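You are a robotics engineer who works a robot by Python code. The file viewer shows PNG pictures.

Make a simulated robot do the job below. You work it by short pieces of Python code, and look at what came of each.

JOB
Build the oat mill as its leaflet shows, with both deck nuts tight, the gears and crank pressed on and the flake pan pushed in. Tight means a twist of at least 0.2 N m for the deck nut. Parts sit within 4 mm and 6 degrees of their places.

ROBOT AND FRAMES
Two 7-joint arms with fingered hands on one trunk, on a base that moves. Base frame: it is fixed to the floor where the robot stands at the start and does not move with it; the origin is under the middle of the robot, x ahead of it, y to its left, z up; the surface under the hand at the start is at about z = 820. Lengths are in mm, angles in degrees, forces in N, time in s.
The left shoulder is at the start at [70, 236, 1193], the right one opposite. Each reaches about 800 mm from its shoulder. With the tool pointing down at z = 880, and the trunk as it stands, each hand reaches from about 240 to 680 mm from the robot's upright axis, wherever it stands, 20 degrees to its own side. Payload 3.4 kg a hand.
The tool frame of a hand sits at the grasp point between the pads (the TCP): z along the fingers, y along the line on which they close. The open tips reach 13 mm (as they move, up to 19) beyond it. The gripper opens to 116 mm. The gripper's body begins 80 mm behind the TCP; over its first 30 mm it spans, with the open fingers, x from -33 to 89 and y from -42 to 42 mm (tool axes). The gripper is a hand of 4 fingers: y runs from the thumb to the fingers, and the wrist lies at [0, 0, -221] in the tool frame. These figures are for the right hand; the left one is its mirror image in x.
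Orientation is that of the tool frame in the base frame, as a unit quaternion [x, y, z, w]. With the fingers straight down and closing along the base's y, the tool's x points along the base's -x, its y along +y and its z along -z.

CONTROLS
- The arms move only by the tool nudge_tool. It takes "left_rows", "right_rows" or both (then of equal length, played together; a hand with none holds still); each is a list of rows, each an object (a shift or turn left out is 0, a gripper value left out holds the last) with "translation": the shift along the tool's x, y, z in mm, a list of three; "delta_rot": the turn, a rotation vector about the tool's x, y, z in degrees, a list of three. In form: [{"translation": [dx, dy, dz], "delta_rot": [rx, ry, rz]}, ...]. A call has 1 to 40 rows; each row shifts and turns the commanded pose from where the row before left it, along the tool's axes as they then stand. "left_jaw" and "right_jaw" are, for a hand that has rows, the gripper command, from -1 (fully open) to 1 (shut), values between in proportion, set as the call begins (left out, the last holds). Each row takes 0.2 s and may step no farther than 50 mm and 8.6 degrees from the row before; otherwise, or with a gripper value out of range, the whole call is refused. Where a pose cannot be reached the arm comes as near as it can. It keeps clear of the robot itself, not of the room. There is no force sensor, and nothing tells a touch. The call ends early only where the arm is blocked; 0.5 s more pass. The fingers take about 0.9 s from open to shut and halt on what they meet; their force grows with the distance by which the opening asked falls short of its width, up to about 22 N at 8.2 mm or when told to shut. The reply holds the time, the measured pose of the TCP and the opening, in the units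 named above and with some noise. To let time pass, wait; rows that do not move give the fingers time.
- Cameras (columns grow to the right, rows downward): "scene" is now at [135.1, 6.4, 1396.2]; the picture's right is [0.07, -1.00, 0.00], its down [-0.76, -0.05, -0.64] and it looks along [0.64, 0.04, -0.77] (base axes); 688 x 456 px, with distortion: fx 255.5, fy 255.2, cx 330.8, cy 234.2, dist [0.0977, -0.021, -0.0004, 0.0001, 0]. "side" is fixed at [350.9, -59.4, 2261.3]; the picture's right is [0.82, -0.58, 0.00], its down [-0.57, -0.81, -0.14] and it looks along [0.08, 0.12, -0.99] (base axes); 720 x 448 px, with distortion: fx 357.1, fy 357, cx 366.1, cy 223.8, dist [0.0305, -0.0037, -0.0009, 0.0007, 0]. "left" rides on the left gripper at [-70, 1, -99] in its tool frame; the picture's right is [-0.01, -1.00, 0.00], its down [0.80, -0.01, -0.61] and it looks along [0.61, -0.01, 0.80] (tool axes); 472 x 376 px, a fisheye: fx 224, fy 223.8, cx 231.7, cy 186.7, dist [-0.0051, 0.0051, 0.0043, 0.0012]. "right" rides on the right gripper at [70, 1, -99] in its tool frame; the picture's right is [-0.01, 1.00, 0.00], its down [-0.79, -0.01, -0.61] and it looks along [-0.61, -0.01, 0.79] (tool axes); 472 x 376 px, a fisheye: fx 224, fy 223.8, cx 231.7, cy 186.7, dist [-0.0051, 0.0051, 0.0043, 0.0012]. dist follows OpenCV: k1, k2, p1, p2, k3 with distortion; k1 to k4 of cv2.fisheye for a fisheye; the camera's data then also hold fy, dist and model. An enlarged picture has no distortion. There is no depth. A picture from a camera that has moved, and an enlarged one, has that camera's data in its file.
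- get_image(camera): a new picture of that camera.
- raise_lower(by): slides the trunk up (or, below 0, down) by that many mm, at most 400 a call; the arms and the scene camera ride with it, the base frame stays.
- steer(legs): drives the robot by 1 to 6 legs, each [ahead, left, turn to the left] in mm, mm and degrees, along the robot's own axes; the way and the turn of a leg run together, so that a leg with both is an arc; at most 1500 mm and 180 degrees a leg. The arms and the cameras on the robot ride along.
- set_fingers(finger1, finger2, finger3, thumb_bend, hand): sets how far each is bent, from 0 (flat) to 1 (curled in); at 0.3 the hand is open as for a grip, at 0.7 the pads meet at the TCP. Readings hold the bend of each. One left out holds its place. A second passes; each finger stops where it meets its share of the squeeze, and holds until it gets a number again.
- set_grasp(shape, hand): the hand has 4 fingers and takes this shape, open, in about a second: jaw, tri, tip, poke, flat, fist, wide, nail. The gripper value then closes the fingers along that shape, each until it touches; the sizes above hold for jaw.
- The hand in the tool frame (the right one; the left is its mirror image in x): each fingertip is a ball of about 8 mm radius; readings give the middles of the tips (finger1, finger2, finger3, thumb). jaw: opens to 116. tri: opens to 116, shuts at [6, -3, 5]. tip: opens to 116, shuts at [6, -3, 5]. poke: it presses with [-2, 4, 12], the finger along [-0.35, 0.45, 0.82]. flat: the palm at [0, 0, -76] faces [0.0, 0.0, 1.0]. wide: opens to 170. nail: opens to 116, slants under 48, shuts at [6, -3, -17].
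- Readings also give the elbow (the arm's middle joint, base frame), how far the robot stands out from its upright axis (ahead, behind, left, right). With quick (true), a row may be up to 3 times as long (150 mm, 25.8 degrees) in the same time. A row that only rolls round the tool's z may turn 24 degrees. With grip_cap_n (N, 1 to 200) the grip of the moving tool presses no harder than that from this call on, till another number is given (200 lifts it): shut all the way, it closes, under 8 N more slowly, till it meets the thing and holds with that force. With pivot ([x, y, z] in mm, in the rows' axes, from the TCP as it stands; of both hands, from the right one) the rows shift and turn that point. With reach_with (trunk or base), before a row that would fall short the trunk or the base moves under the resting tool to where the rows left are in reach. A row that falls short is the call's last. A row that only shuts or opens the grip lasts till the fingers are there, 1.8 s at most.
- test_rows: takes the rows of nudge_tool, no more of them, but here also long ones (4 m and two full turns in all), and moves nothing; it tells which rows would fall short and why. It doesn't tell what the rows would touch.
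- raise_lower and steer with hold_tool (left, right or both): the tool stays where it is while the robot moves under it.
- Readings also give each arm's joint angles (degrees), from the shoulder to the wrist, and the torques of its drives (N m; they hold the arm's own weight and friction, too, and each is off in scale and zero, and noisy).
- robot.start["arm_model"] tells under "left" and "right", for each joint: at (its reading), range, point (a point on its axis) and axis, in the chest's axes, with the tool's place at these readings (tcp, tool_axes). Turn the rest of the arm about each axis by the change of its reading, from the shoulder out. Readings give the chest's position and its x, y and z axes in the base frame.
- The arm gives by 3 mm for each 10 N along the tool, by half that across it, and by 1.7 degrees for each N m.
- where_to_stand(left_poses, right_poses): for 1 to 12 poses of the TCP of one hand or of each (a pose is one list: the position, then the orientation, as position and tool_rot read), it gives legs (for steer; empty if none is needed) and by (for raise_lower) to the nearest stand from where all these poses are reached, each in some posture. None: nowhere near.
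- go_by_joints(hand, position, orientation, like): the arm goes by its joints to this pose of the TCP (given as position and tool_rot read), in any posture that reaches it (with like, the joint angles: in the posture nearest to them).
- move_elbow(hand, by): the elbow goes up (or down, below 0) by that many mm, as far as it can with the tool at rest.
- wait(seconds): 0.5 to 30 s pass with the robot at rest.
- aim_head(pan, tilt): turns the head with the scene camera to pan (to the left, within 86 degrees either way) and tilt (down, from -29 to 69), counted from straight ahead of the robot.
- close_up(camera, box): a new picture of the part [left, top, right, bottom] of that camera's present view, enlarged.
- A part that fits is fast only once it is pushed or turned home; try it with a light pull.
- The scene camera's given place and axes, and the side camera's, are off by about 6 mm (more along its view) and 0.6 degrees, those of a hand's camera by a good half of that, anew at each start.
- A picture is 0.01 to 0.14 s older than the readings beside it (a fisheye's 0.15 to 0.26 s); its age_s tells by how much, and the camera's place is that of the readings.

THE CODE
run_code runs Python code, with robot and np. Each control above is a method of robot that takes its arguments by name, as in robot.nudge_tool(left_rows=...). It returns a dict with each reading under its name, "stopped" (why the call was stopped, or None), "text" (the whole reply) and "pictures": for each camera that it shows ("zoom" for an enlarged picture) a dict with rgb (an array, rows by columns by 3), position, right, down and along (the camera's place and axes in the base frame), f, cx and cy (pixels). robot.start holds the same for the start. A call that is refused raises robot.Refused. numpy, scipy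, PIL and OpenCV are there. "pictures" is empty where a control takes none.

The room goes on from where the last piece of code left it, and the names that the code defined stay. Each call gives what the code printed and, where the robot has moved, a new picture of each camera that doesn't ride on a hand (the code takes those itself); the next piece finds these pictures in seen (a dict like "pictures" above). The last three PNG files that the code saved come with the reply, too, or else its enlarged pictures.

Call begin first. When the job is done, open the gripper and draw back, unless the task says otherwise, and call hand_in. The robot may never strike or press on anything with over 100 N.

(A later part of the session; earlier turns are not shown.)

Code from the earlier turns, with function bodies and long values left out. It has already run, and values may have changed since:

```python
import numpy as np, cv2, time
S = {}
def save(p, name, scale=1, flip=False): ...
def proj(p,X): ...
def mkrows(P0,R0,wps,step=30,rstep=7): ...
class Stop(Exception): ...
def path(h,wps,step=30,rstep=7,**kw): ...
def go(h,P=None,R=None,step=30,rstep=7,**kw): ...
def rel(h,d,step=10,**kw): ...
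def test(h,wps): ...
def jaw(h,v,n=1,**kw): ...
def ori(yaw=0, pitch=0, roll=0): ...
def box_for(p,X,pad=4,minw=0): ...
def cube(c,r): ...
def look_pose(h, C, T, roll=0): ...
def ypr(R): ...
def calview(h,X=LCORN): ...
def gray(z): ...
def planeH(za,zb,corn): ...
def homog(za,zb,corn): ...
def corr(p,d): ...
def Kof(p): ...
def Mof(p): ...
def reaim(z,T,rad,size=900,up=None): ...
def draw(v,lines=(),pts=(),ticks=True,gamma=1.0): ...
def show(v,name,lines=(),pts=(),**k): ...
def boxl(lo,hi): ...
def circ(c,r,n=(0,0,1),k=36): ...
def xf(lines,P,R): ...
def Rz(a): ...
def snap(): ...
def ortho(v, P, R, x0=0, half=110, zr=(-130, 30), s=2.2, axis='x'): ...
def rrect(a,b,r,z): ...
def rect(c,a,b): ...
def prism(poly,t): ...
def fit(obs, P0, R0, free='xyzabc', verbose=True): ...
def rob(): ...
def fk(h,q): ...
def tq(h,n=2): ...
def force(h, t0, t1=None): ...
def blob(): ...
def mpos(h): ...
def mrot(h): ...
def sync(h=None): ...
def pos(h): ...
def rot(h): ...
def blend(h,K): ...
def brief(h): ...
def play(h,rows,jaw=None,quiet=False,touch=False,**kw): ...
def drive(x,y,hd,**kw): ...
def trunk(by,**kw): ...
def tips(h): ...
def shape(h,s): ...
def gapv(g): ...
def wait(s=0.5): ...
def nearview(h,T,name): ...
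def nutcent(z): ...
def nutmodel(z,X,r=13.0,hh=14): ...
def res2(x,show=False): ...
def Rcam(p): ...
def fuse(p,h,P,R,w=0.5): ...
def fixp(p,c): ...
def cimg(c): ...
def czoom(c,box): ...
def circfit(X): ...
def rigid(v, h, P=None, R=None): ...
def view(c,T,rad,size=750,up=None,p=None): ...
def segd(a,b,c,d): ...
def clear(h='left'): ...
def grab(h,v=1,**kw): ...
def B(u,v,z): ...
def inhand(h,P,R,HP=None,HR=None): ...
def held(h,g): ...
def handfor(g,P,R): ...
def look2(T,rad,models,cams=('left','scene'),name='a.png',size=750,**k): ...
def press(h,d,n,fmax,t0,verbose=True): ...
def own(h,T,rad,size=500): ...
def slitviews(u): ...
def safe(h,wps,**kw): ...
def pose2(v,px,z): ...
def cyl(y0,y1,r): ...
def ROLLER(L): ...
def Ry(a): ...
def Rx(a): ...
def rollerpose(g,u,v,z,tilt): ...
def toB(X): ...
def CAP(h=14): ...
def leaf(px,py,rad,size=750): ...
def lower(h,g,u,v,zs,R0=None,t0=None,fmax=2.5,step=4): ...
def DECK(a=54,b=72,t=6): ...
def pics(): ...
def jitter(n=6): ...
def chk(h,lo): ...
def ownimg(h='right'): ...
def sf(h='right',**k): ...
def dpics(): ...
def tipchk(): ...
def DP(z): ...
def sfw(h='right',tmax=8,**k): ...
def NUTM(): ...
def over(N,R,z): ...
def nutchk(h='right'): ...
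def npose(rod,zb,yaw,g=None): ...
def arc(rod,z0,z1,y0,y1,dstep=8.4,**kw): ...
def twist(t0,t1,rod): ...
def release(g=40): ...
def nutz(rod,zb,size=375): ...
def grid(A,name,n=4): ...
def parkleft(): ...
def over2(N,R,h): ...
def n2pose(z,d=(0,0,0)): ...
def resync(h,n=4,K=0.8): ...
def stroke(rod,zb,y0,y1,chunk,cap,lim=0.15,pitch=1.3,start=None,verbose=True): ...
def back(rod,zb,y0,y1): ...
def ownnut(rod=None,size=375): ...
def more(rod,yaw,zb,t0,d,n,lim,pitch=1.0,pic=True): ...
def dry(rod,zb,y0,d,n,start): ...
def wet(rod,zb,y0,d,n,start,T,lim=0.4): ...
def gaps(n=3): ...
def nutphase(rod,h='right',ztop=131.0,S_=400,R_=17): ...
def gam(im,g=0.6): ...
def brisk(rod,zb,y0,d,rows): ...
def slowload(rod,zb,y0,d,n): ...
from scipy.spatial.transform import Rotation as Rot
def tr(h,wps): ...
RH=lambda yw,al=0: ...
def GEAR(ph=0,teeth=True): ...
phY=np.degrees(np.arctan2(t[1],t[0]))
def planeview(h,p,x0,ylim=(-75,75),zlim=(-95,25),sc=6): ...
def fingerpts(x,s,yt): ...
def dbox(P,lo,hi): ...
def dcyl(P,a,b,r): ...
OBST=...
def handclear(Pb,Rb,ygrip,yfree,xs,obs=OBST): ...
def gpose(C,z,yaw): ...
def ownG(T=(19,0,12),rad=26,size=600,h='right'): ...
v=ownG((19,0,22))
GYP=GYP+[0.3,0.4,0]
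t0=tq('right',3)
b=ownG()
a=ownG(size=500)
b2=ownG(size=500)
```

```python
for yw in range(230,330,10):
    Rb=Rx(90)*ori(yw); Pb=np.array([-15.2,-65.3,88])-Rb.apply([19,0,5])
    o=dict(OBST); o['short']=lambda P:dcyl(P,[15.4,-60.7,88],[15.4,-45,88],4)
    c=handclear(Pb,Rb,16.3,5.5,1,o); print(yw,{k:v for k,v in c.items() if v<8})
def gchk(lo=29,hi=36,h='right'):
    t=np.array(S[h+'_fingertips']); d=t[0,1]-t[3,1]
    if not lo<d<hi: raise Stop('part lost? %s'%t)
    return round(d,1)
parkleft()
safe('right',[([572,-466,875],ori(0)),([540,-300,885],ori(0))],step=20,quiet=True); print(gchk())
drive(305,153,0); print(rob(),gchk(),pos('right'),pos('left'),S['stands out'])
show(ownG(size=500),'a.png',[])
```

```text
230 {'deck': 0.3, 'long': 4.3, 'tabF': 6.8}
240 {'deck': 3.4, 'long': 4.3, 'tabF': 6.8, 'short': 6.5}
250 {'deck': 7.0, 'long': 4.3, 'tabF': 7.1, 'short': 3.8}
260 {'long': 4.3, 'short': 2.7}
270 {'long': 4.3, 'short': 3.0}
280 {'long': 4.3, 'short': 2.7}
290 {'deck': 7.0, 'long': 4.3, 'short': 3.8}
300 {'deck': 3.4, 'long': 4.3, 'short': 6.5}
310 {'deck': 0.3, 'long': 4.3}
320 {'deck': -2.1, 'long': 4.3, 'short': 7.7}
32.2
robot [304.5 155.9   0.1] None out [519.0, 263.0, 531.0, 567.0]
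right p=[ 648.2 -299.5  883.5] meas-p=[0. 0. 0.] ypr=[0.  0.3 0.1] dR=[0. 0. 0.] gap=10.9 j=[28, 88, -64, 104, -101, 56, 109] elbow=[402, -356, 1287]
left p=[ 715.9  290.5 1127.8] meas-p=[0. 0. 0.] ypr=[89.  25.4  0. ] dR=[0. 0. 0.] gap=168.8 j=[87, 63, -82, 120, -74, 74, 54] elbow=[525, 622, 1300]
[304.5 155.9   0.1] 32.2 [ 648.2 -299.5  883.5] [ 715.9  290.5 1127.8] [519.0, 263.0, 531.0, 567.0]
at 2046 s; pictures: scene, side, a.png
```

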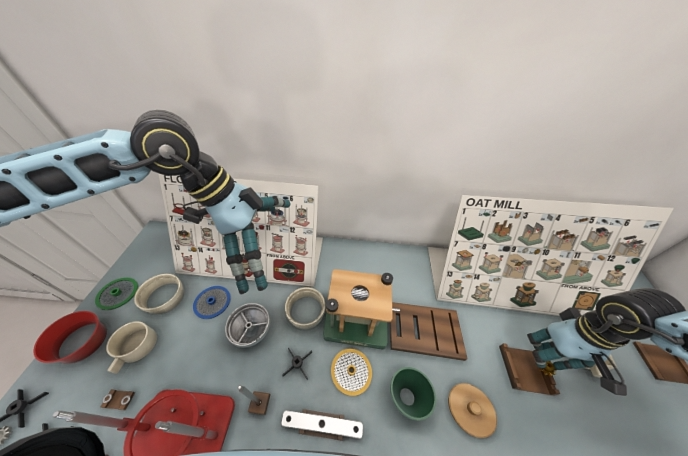

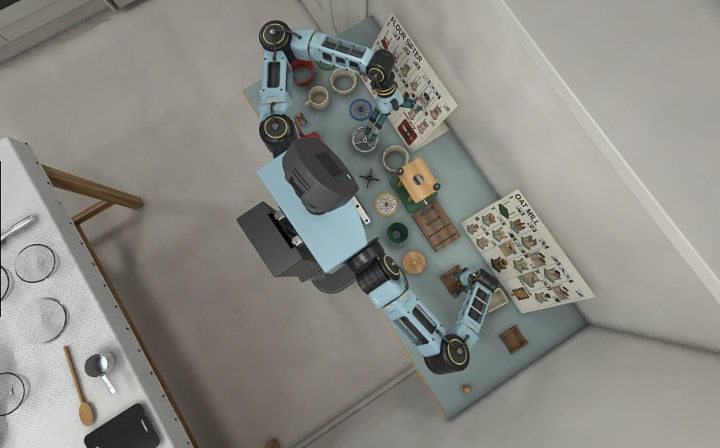

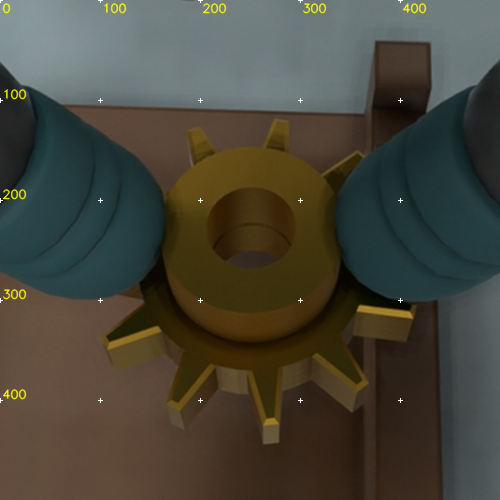

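```python
BR=Rz(-2.7)
w=[([650,-220,915],Rx(30)*ori(0)),([680,-150,935],BR*Rx(70)*ori(-10)),(B(-15,-160,80),RH(-45)),(B(-15,-150,69),RH(-90))]
print(tr('right',w+[(B(-15,-70,69),RH(-90))]))
print(tr('right',w+[(B(4,-100,73),RH(-128)),(B(4,-70,73),RH(-128))]))
safe('right',w,step=20,rstep=6,quiet=True); print(gchk(),S['right_joint angles'],S['right_elbow'])
show(ownG(size=500),'a.png',[])
```

```text
every row is in reach
every row is in reach
32.1 [28.2, 53.0, -73.0, 63.7, -8.4, 78.7, 133.1] [470.6, -279.3, 1145.9]
at 2052 s; pictures: scene, side, a.png
```

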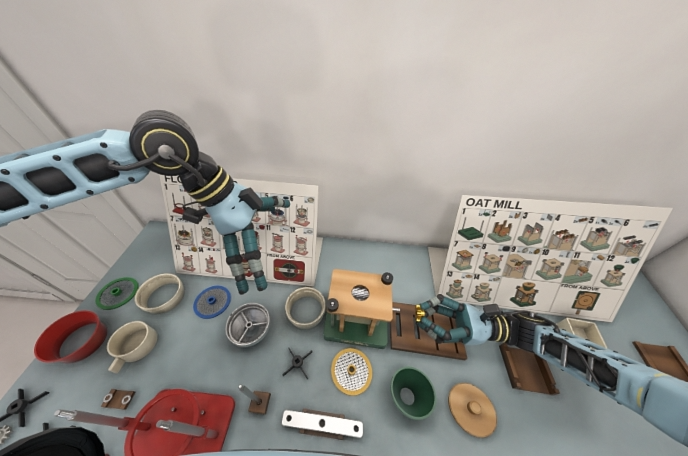

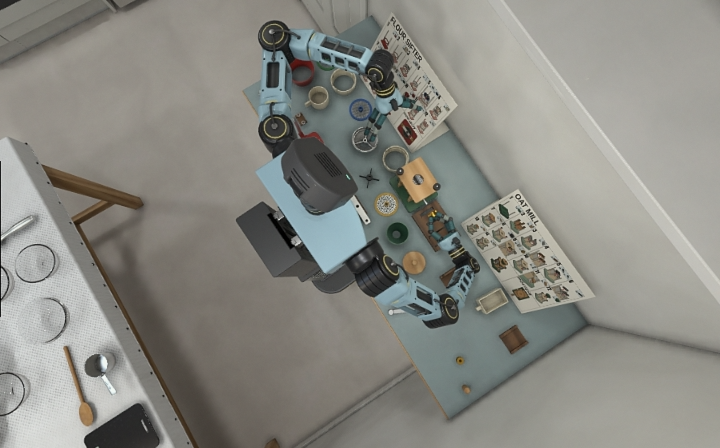

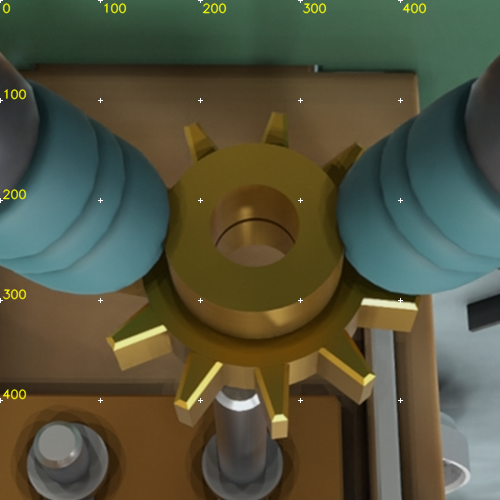

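```python
from scipy.optimize import minimize, least_squares
from scipy.ndimage import gaussian_filter, map_coordinates
def ownL(T=(19,0,12),rad=24,size=900,h='right'):
    "own-camera view whose camera data are in the tool frame"
    v=view(h,pos(h)+rot(h).apply(T),rad,size,up=-rot(h).apply([1. if h=='right' else -1.,0,0]))
    return v
print({k:(type(x).__name__) for k,x in ownG().items()})
v=ownL(); print(mpos('right'),pos('right'))
vr=rigid(v,'right')
print(np.array(v['position']),np.array(vr['position']), rot('right').inv().apply(np.array(vr['position'])-pos('right')))
g0=(np.array([19,0,21.3]),Rx(180)*Rz(180)*Rz(phY))
g0=(g0[0],ori(0).inv()*Rz(phY))
show(vr,'a.png',[xf(GEAR(0),*held('right',g0))])
```

```text
{'position': 'ndarray', 'right': 'ndarray', 'down': 'ndarray', 'along': 'ndarray', 'f': 'float64', 'cx': 'float', 'cy': 'float', 'rgb': 'ndarray', 'cam': 'str', 'left_P': 'ndarray', 'left_R': 'Rotation', 'right_P': 'ndarray', 'right_R': 'Rotation', 'Rc': 'Rotation'}
[688.6 -39.3 919.2] [688.7 -39.3 919.2]
[ 683.  -135.3  989.2] [ 69.6  -0.9 -96.5] [-1015.   -621.2    13.2]
at 2052 s; pictures: a.png
```

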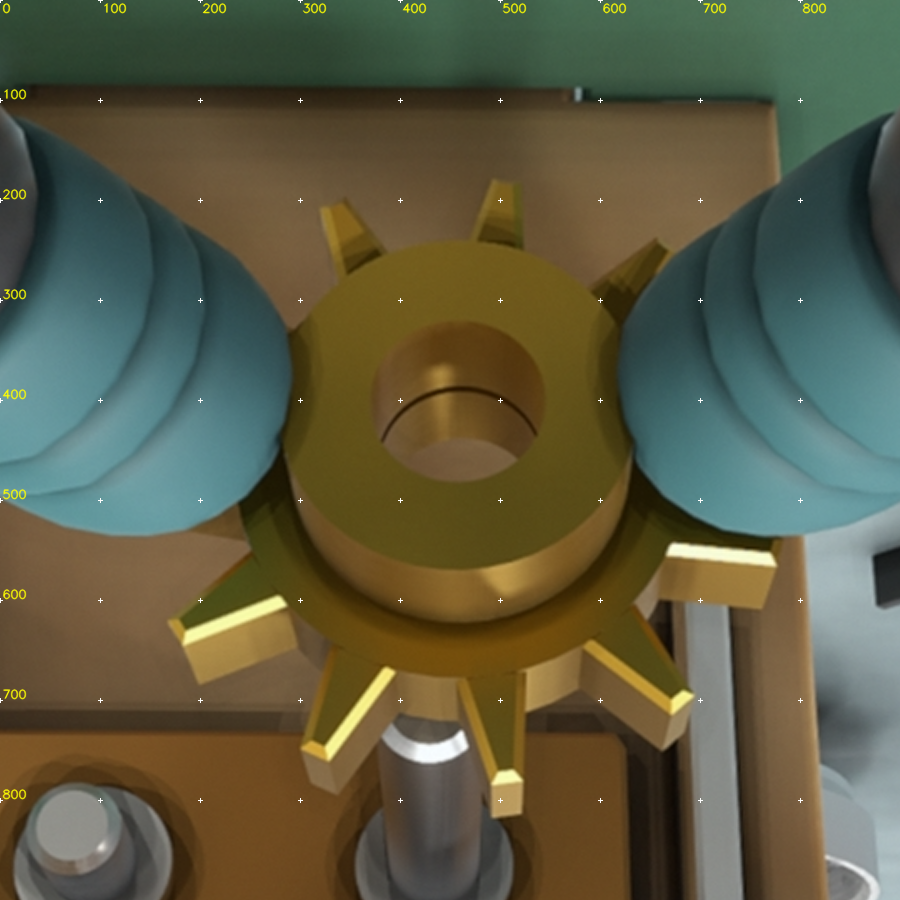

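```python
def cfit(v,curves,points,P0,R0,prior=None):
    "curves: [(model polyline,[(u,v)..])], points: [(model point,(u,v))]; v may be a list matched by 3rd entry"
    def res(x):
        R=Rot.from_rotvec(np.radians(x[3:]))*R0; P=P0+x[:3]; out=[]
        for c in curves:
            vv=c[2] if len(c)>2 else v
            uv=np.array(proj(vv,P+R.apply(c[0])))
            a=uv[:-1]; d=uv[1:]-a; L=np.maximum((d*d).sum(1),1e-9)
            for q in c[1]:
                t=np.clip(((q-a)*d).sum(1)/L,0,1); e=q-a-t[:,None]*d; i=np.argmin((e*e).sum(1)); out.append(np.sign(d[i,0]*e[i,1]-d[i,1]*e[i,0])*np.linalg.norm(e[i]))
        for c in points:
            vv=c[2] if len(c)>2 else v
            out+=list(np.array(proj(vv,(P+R.apply(c[0]))[None]))[0]-c[1])
        if prior is not None: out+=list(x*prior)
        return np.array(out)
    s=least_squares(res,np.zeros(6),diff_step=None,x_scale=1.0)
    print('rms',np.sqrt(np.mean(s.fun**2)).round(2),'x',s.x.round(2))
    return P0+s.x[:3],Rot.from_rotvec(np.radians(s.x[3:]))*R0
def C_(r,z): return circ([0,0,z],r,(0,0,1),120)
def tipfit(v,g,uvs,r=17.3,z=7.6):
    T=np.array([[r*np.cos(np.radians(k*360/11)),r*np.sin(np.radians(k*360/11)),z] for k in range(11)])
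    uv=np.array(proj(v,g[0]+g[1].apply(T)))
    return [(T[np.argmin(np.linalg.norm(uv-q,axis=1))],np.array(q,float)) for q in uvs]
cur=[(C_(9,16),[(458,240),(458,569),(283,410),(635,410)]),(C_(4.35,16),[(459,321),(459,482),(372,400),(546,400)]),(C_(4.35,8),[(461,387)]),(C_(4.35,0),[(462,438)]),(C_(9,8),[(462,622)]),(C_(12,8),[(440,677)])]
pts=tipfit(vr,g0,[(507,784),(314,754),(684,706),(176,634),(777,556),(503,181),(333,204),(664,243)])
gY=cfit(vr,cur,pts,*g0)
print(gY[0],gY[1].apply([0,0,1]).round(3).tolist(),(gY[0]+gY[1].apply([0,0,16])))
show(vr,'a.png',[xf(GEAR(0),*gY)])
```

```text
rms 2.5 x [ 0.4 -0.1 -2.  -0.3 -2.8 -3.6]
[19.4 -0.1 19.3] [0.049, -0.006, -0.999] [20.1 -0.2  3.3]
at 2052 s; pictures: a.png
```

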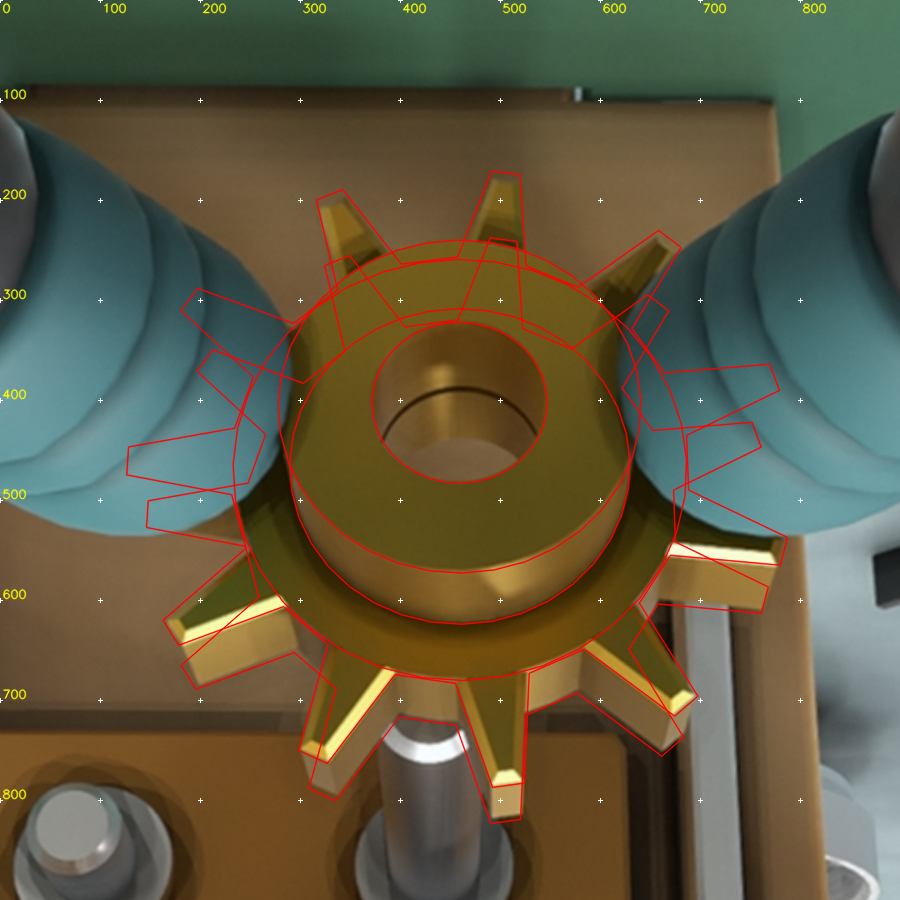

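```python
LT=np.array([692.9,18.1,938.2]); ST=np.array([724.8,48.7,938.1]); EV=BR.apply([0,1,0])
def align(a,b):
    a=a/np.linalg.norm(a); b=b/np.linalg.norm(b); c=np.cross(a,b); s=np.linalg.norm(c)
    return Rot.from_rotvec(c/max(s,1e-12)*np.arctan2(s,a@b))
def onshaft(g,tip,depth,R0,off=(0,0)):
    R=align((R0*g[1]).apply([0,0,1]),-EV)*R0
    return tip+EV*depth+BR.apply([off[0],0,off[1]])-R.apply(g[0]),R
def SHAFT(tip,L):
    return xf([circ([0,0,0],3.1,(0,1,0)),circ([0,1.6,0],4,(0,1,0)),circ([0,L,0],4,(0,1,0)),circ([0,L,0],7,(0,1,0)),np.array([[4,1.6,0],[4,L,0]]),np.array([[-4,1.6,0],[-4,L,0]])],tip,BR)
go('right',*onshaft(gY,LT,-22,RH(-90)),step=10,quiet=True); resync('right'); go('right',*onshaft(gY,LT,-20,RH(-90)),quiet=True,touch=True); wait(0.5)
a=view('right',LT,35,750)
go('right',*onshaft(gY,LT,-5,RH(-90)),step=6,quiet=True,touch=True); wait(0.5)
b=view('right',LT,35,750)
show([a,b],'a.png',[SHAFT(LT,43.7)+SHAFT(ST,10.9)])
c=view('scene',LT,40,750); show(c,'b.png',[SHAFT(LT,43.7),xf(GEAR(0,False),*held('right',gY))])
```

```text
at 2058 s; pictures: scene, side, a.png, b.png
```

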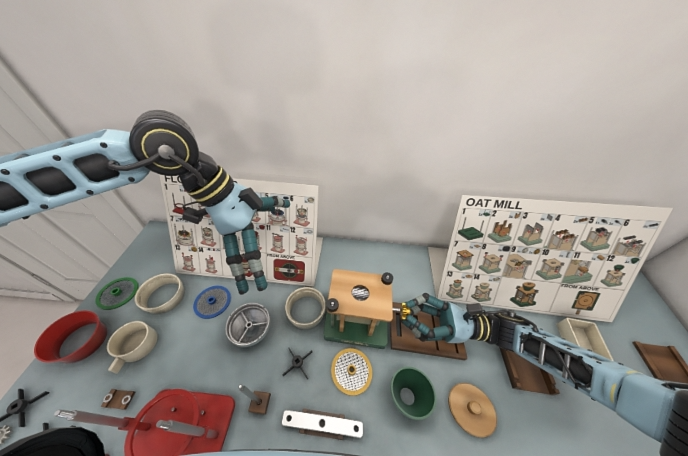

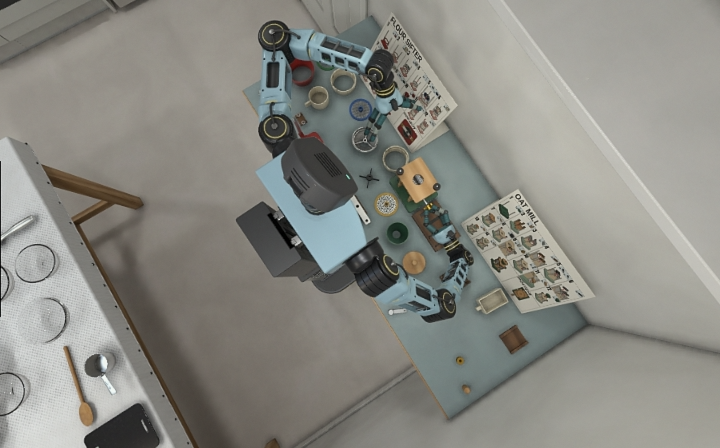

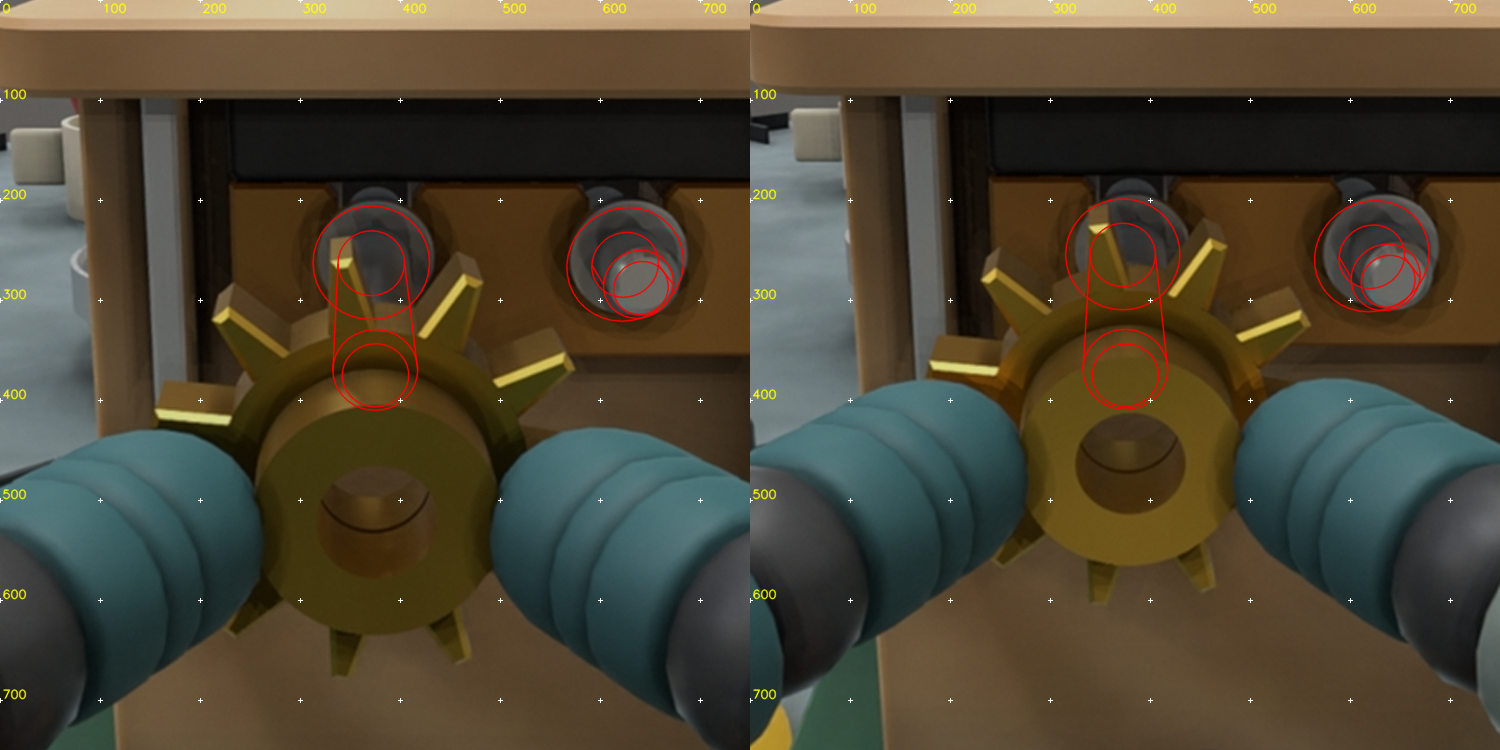

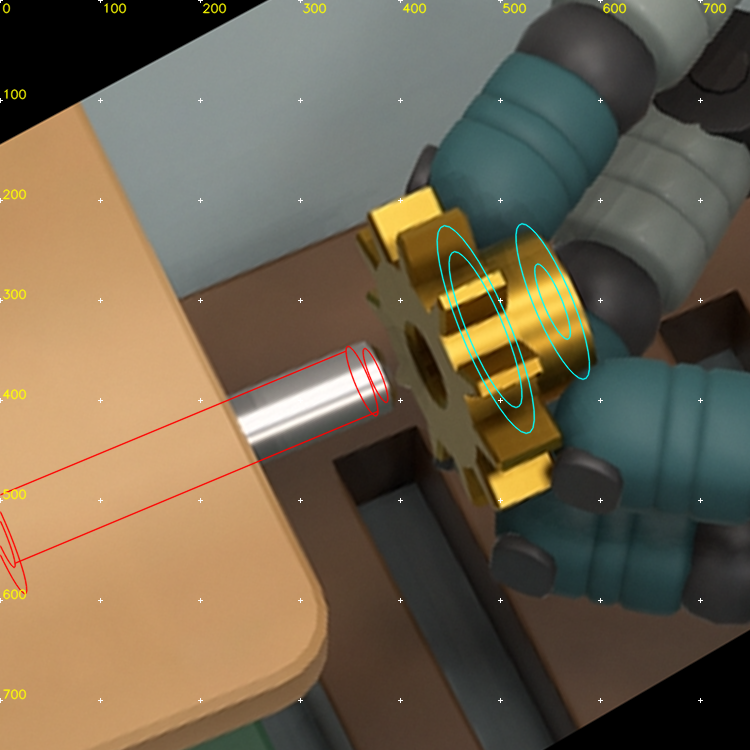

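```python
off=[0.7,0.6]
def advance(g,tip,ds,R0,off,t0,fmax=4,n=2,chk=gchk):
    for d in ds:
        go('right',*onshaft(g,tip,d,R0,off),step=4,quiet=True,touch=True); F,tw=force('right',t0,tq('right',n)); Fb=BR.inv().apply(F)
        print(d,Fb,BR.inv().apply(mpos('right')-pos('right')),chk() if chk else '')
        if Fb[1]>fmax: return d,True
    return d,False
go('right',*onshaft(gY,LT,-3,RH(-90),off),quiet=True,touch=True); t0=tq('right',4)
d,blk=advance(gY,LT,[-1,1,3,5,8,12],RH(-90),off,t0,fmax=2.5)
show([view('right',LT,35,750),view('scene',LT,40,750)],'a.png',[])
```

```text
-1 [-0.  -0.3 -0.1] [-0.9 -1.6 -1. ] 31.7
1 [-0.1  0.5 -0.1] [-1.5 -1.5 -1.6] 31.7
3 [-0.3  0.6  0. ] [-1.9 -1.7 -0.5] 31.7
5 [0.3 0.4 0.4] [-1.3 -1.3 -0.4] 31.7
8 [0.1 0.6 0. ] [-1.1 -1.8 -1.1] 31.7
12 [-0.   1.3 -0. ] [-2.  -0.2  0.2] 31.7
at 2070 s; pictures: scene, side, a.png
```

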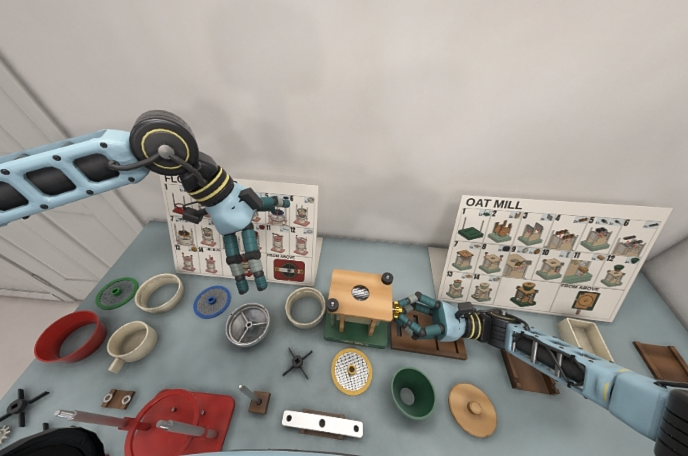

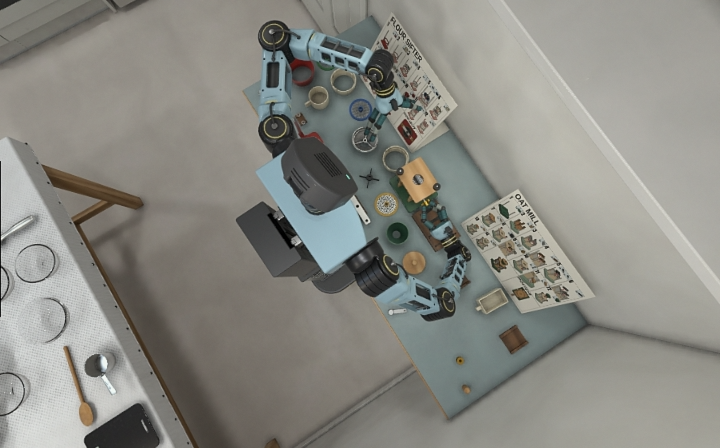

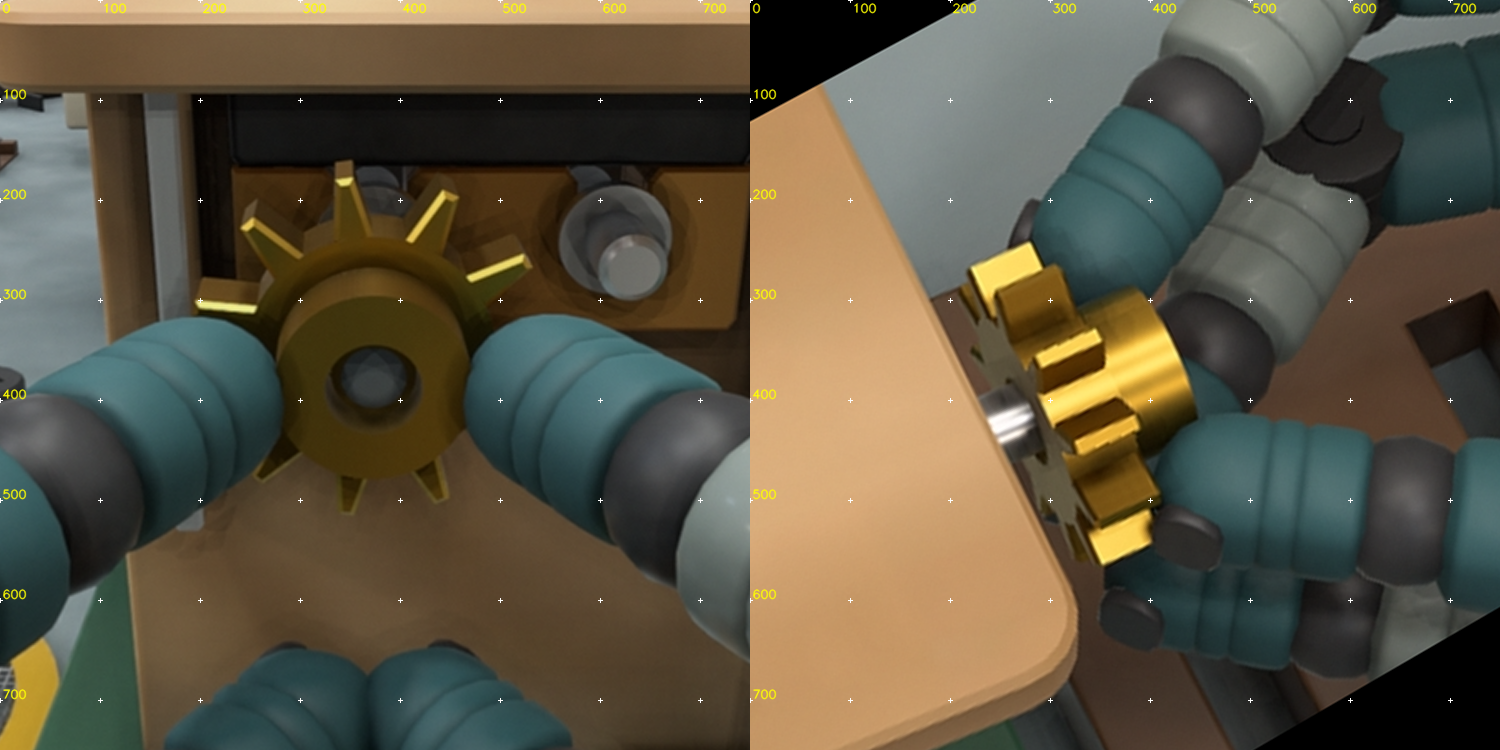

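```python
d,blk=advance(gY,LT,[18,24,30,34,37,39,41,43,45,47],RH(-90),off,t0,fmax=5)
show([view('right',LT+EV*36,35,750),view('left',B(0,0,100),120,750)],'a.png',[]); print(d,blk)
```

```text
18 [0.1 0.6 0.1] [-0.3 -1.7 -1. ] 31.7
24 [0.  2.1 1.2] [-0.6 -0.5 -0. ] 31.7
30 [-0.1  2.1  1.2] [-3.1 -2.7 -0.8] 31.7
34 [-0.   1.7  1.1] [-1.7 -1.3  0.3] 31.2
37 [-0.2  1.6  1. ] [-0.3 -0.9 -0.1] 31.2
39 [-0.2  1.9  1.1] [-0.9 -1.5 -0.1] 31.2
41 [-0.6  2.   0.6] [-1.5 -1.3 -0.8] 31.2
43 [-0.2  2.5  1.3] [-1.5 -1.  -0.6] 31.2
45 [-0.5  2.9  1.3] [-0.5 -1.7 -0.5] 31.2
47 [-1.1  4.6  1.2] [-1.3 -4.  -0.7] 31.2
47 False
at 2087 s; pictures: scene, side, a.png
```

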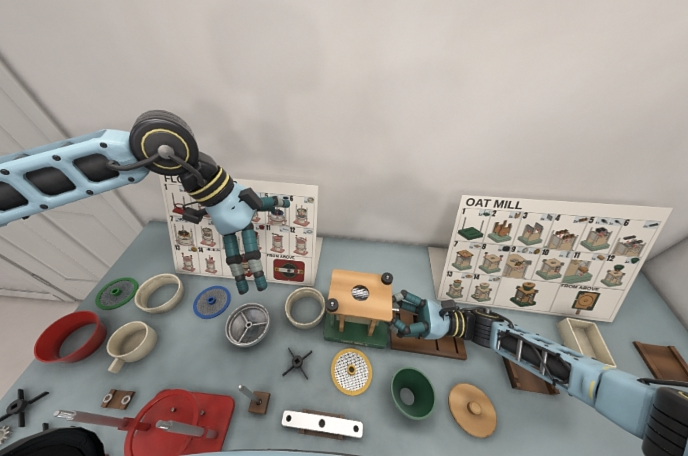

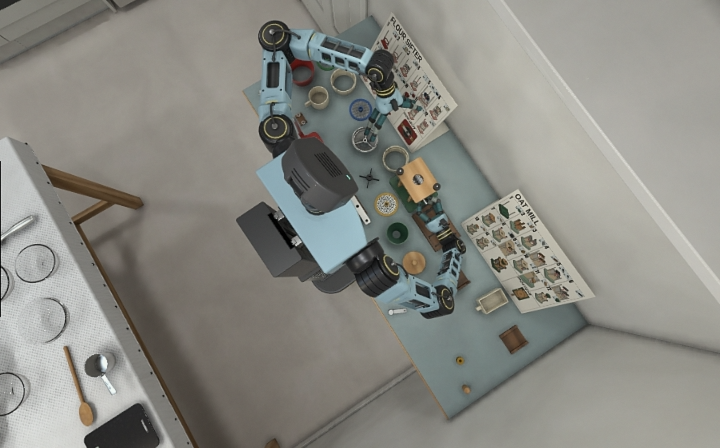

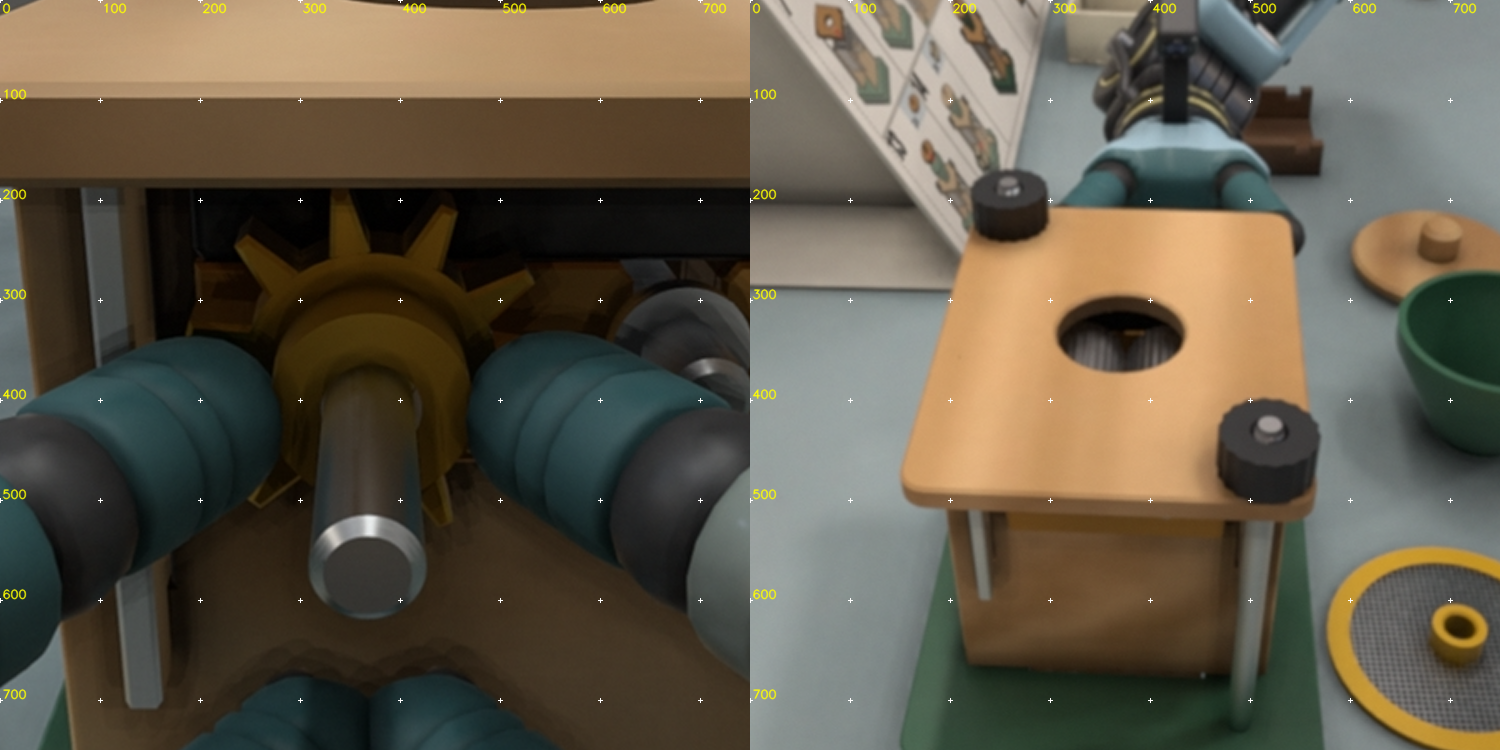

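```python
go('right',*onshaft(gY,LT,44.5,RH(-90),off),step=4,quiet=True,touch=True)
shape('left','jaw'); jaw('left',gapv(40),n=3,quiet=True)
RL=ori(87.3)
w=[([710,200,1080],ori(88,10)),(B(1,0,165),RL)]
print(tr('left',w)); safe('left',w,quiet=True); resync('left'); print(clear('left'),S['left_joint angles'],S['left_fingertips'])
go('left',B(1,0,135),RL,step=10,quiet=True,touch=True); tL=tq('left',3)
for z in (131,128,125,122):
    go('left',B(1,0,z),RL,step=3,quiet=True,touch=True); F,tw=force('left',tL,tq('left',2)); print(z,F,toB(mpos('left')),S['left_fingertips'][0])
    if F[2]<-22: break
show(view('scene',B(0,-20,117),110,750),'a.png',[])
```

```text
every row is in reach
[160, 229, 235] [85.7, 8.8, -96.9, 92.2, -94.9, 82.3, 81.0] [[-18.4, 28.2, 4.6], [18.9, 27.9, 5.7], [19.6, -28.0, 5.3], [-19.7, -27.9, 4.0]]
131 [ 0.1 -0.3 -1.8] [  1.5   0.4 132.3] [-18.4, 28.2, 4.6]
128 [ 0.5 -1.3 -9.6] [  1.5   0.3 132.1] [-18.4, 28.2, 4.6]
125 [  0.4  -1.4 -16.8] [  1.8   0.2 131.7] [-19.7, 28.3, 4.2]
122 [  0.3  -1.7 -21.7] [  2.1  -0.5 131. ] [-18.9, 27.8, 3.6]
at 2106 s; pictures: scene, side, a.png
```

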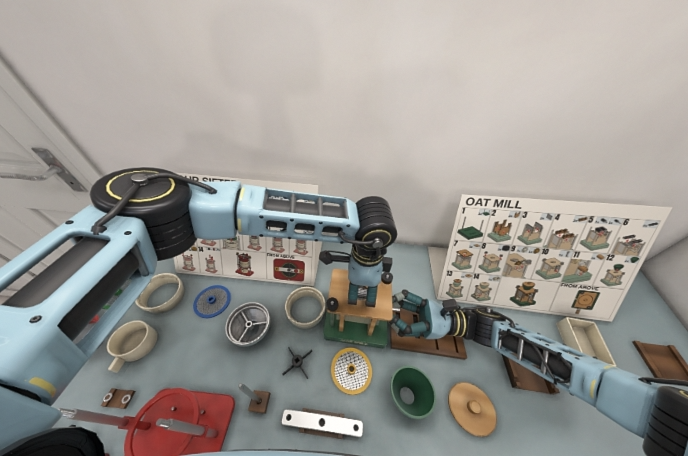

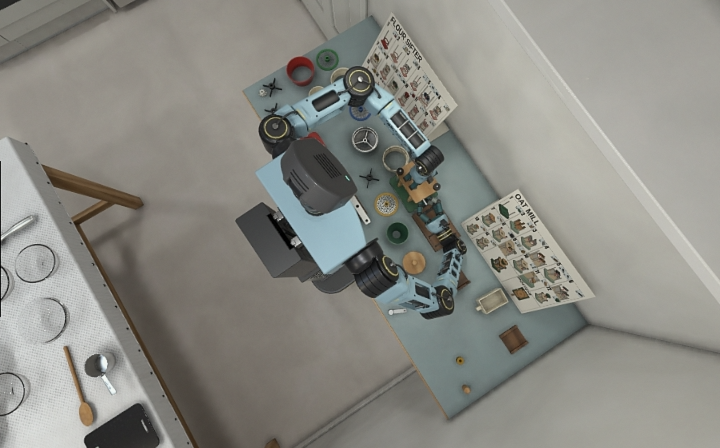

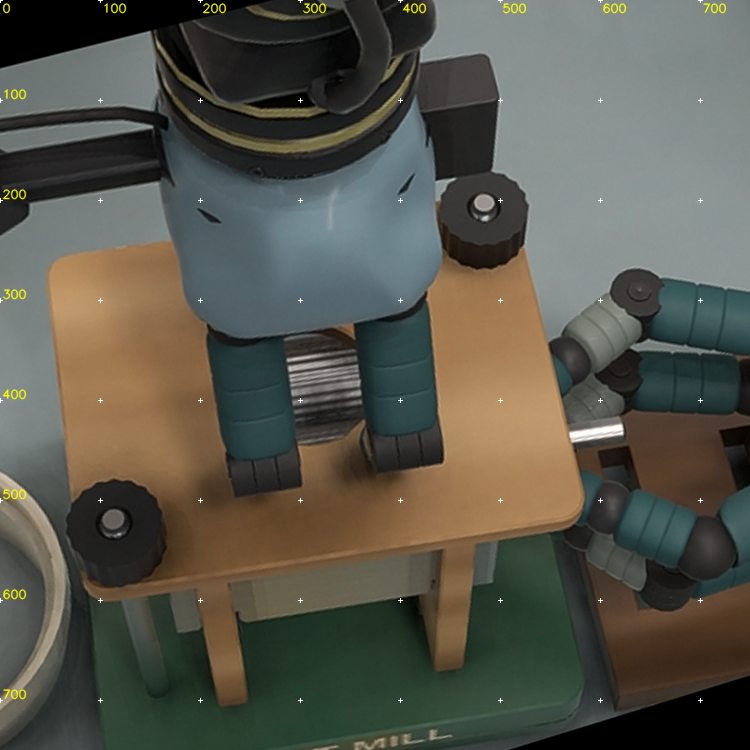

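```python
A=[]
def gv(T,rad=22,size=375,g=0.55): return draw(view('right',T,rad,size),gamma=g)
for d in (45,47,49,51,53,55,57):
    dd,blk=advance(gY,LT,[d],RH(-90),off,t0,fmax=17)
    print('   real depth',round((mpos('right')+mrot('right').apply(gY[0])-LT)@EV,1),S['right_fingertips'][0],S['right_fingertips'][3])
    A.append(gv(LT+EV*20))
    if blk: break
save(np.hstack(A[:4]),'a.png')
if len(A)>4: save(np.hstack(A[4:]),'b.png')
```

```text
45 [0.  4.5 1.8] [-0.4 -1.1 -0. ] 30.2
   real depth 43.9 [18.8, 16.6, 4.9] [18.7, -13.6, 2.6]
47 [-0.2  7.3  1.7] [-1.2 -1.8  1.6] 30.2
   real depth 45.3 [18.8, 16.6, 4.9] [18.7, -13.6, 2.6]
49 [ 0.9 10.1  0.3] [-1.5 -3.2  1.3] 30.2
   real depth 45.8 [18.8, 16.6, 4.9] [18.7, -13.6, 2.6]
51 [ 0.1 12.7 -1.1] [-0.9 -3.7  1.4] 30.2
   real depth 47.3 [18.8, 16.6, 4.9] [18.7, -13.6, 2.6]
53 [ 0.1 15.2 -0.2] [-1.7 -5.6  1. ] 30.2
   real depth 47.3 [18.8, 16.6, 4.9] [18.7, -13.6, 2.6]
55 [ 0.4 17.3 -2.1] [-0.4 -5.7  1.8] 30.2
   real depth 49.2 [18.8, 16.6, 4.9] [18.7, -13.6, 2.6]
at 2115 s; pictures: scene, side, a.png, b.png
```

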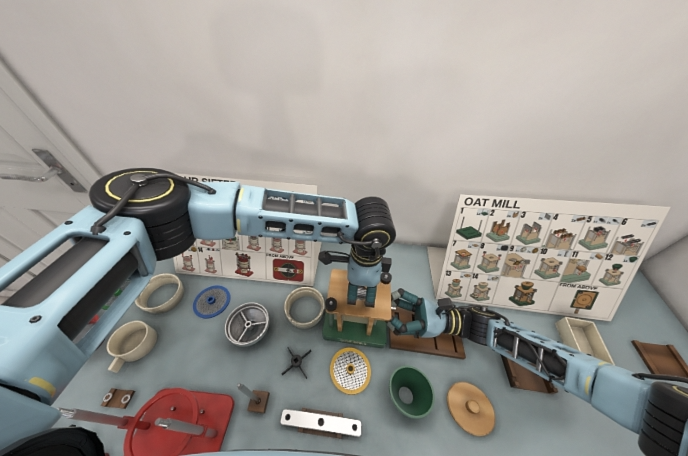

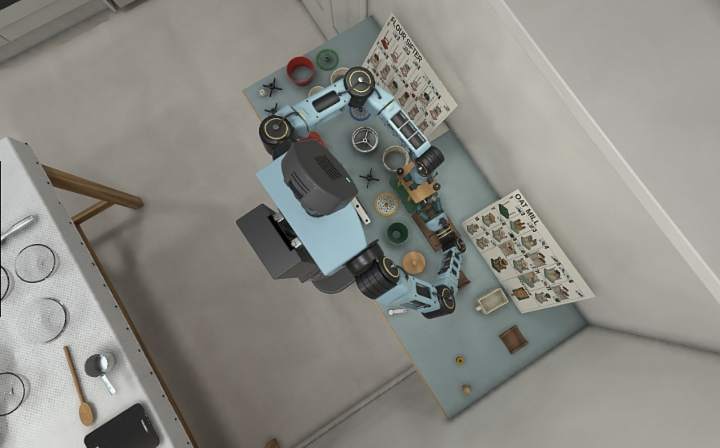

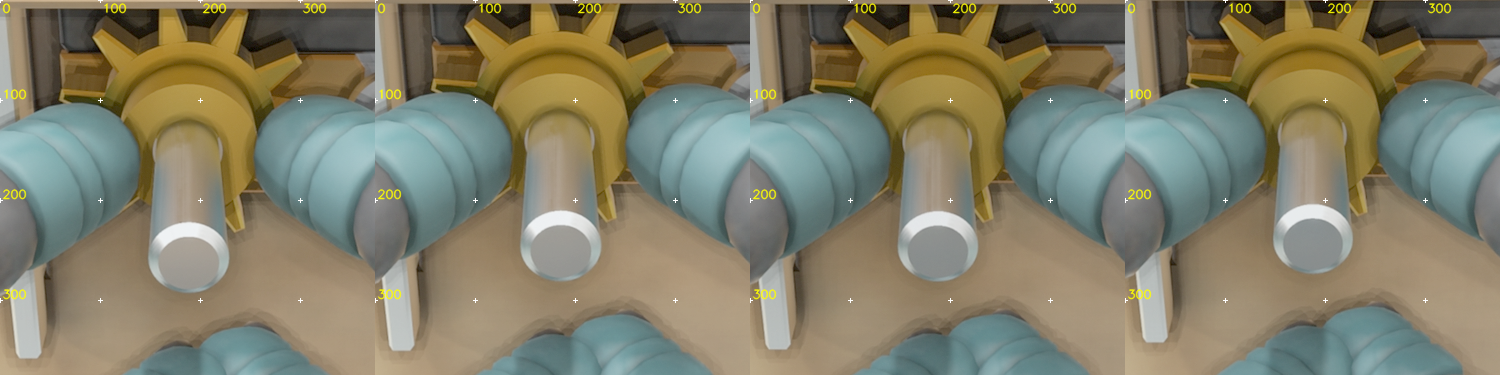

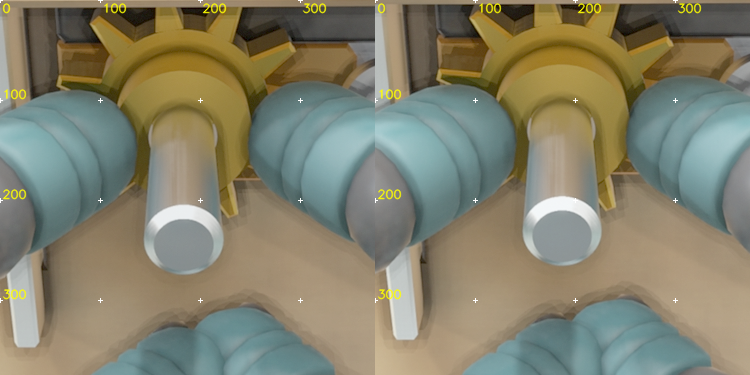

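```python
A=[]
for d in (50,46,44,42,40,38):
    go('right',*onshaft(gY,LT,d,RH(-90),off),step=3,quiet=True,touch=True); F,tw=force('right',t0,tq('right',2)); Fb=BR.inv().apply(F)
    print(d,Fb,'real depth',round((mpos('right')+mrot('right').apply(gY[0])-LT)@EV,1),S['right_fingertips'][0],S['right_fingertips'][3])
    A.append(gv(LT+EV*20))
    if Fb[1]<-4: break
save(np.hstack(A[:3]),'a.png')
if len(A)>3: save(np.hstack(A[3:]),'b.png')
show(view('scene',B(0,-20,117),110,750),'c.png',[])
```

```text
50 [ 0.1  8.  -0.2] real depth 48.8 [18.8, 16.6, 4.9] [18.7, -13.6, 2.6]
46 [0.1 2.5 0.8] real depth 46.6 [18.8, 16.6, 4.9] [18.7, -13.6, 2.6]
44 [-0.6  5.8 -1. ] real depth 43.0 [18.8, 7.5, 1.1] [19.0, -9.2, 2.1]
42 [-1.6  3.2 -0.9] real depth 42.6 [18.8, 7.5, 1.1] [19.3, -9.6, 2.0]
40 [-0.5  1.4  0.1] real depth 41.1 [19.2, 7.9, 1.4] [19.0, -8.9, 2.7]
38 [-0.2  2.2 -0.7] real depth 40.0 [19.0, 7.6, 2.2] [19.0, -8.9, 2.7]
at 2126 s; pictures: scene, side, a.png, b.png, c.png
```

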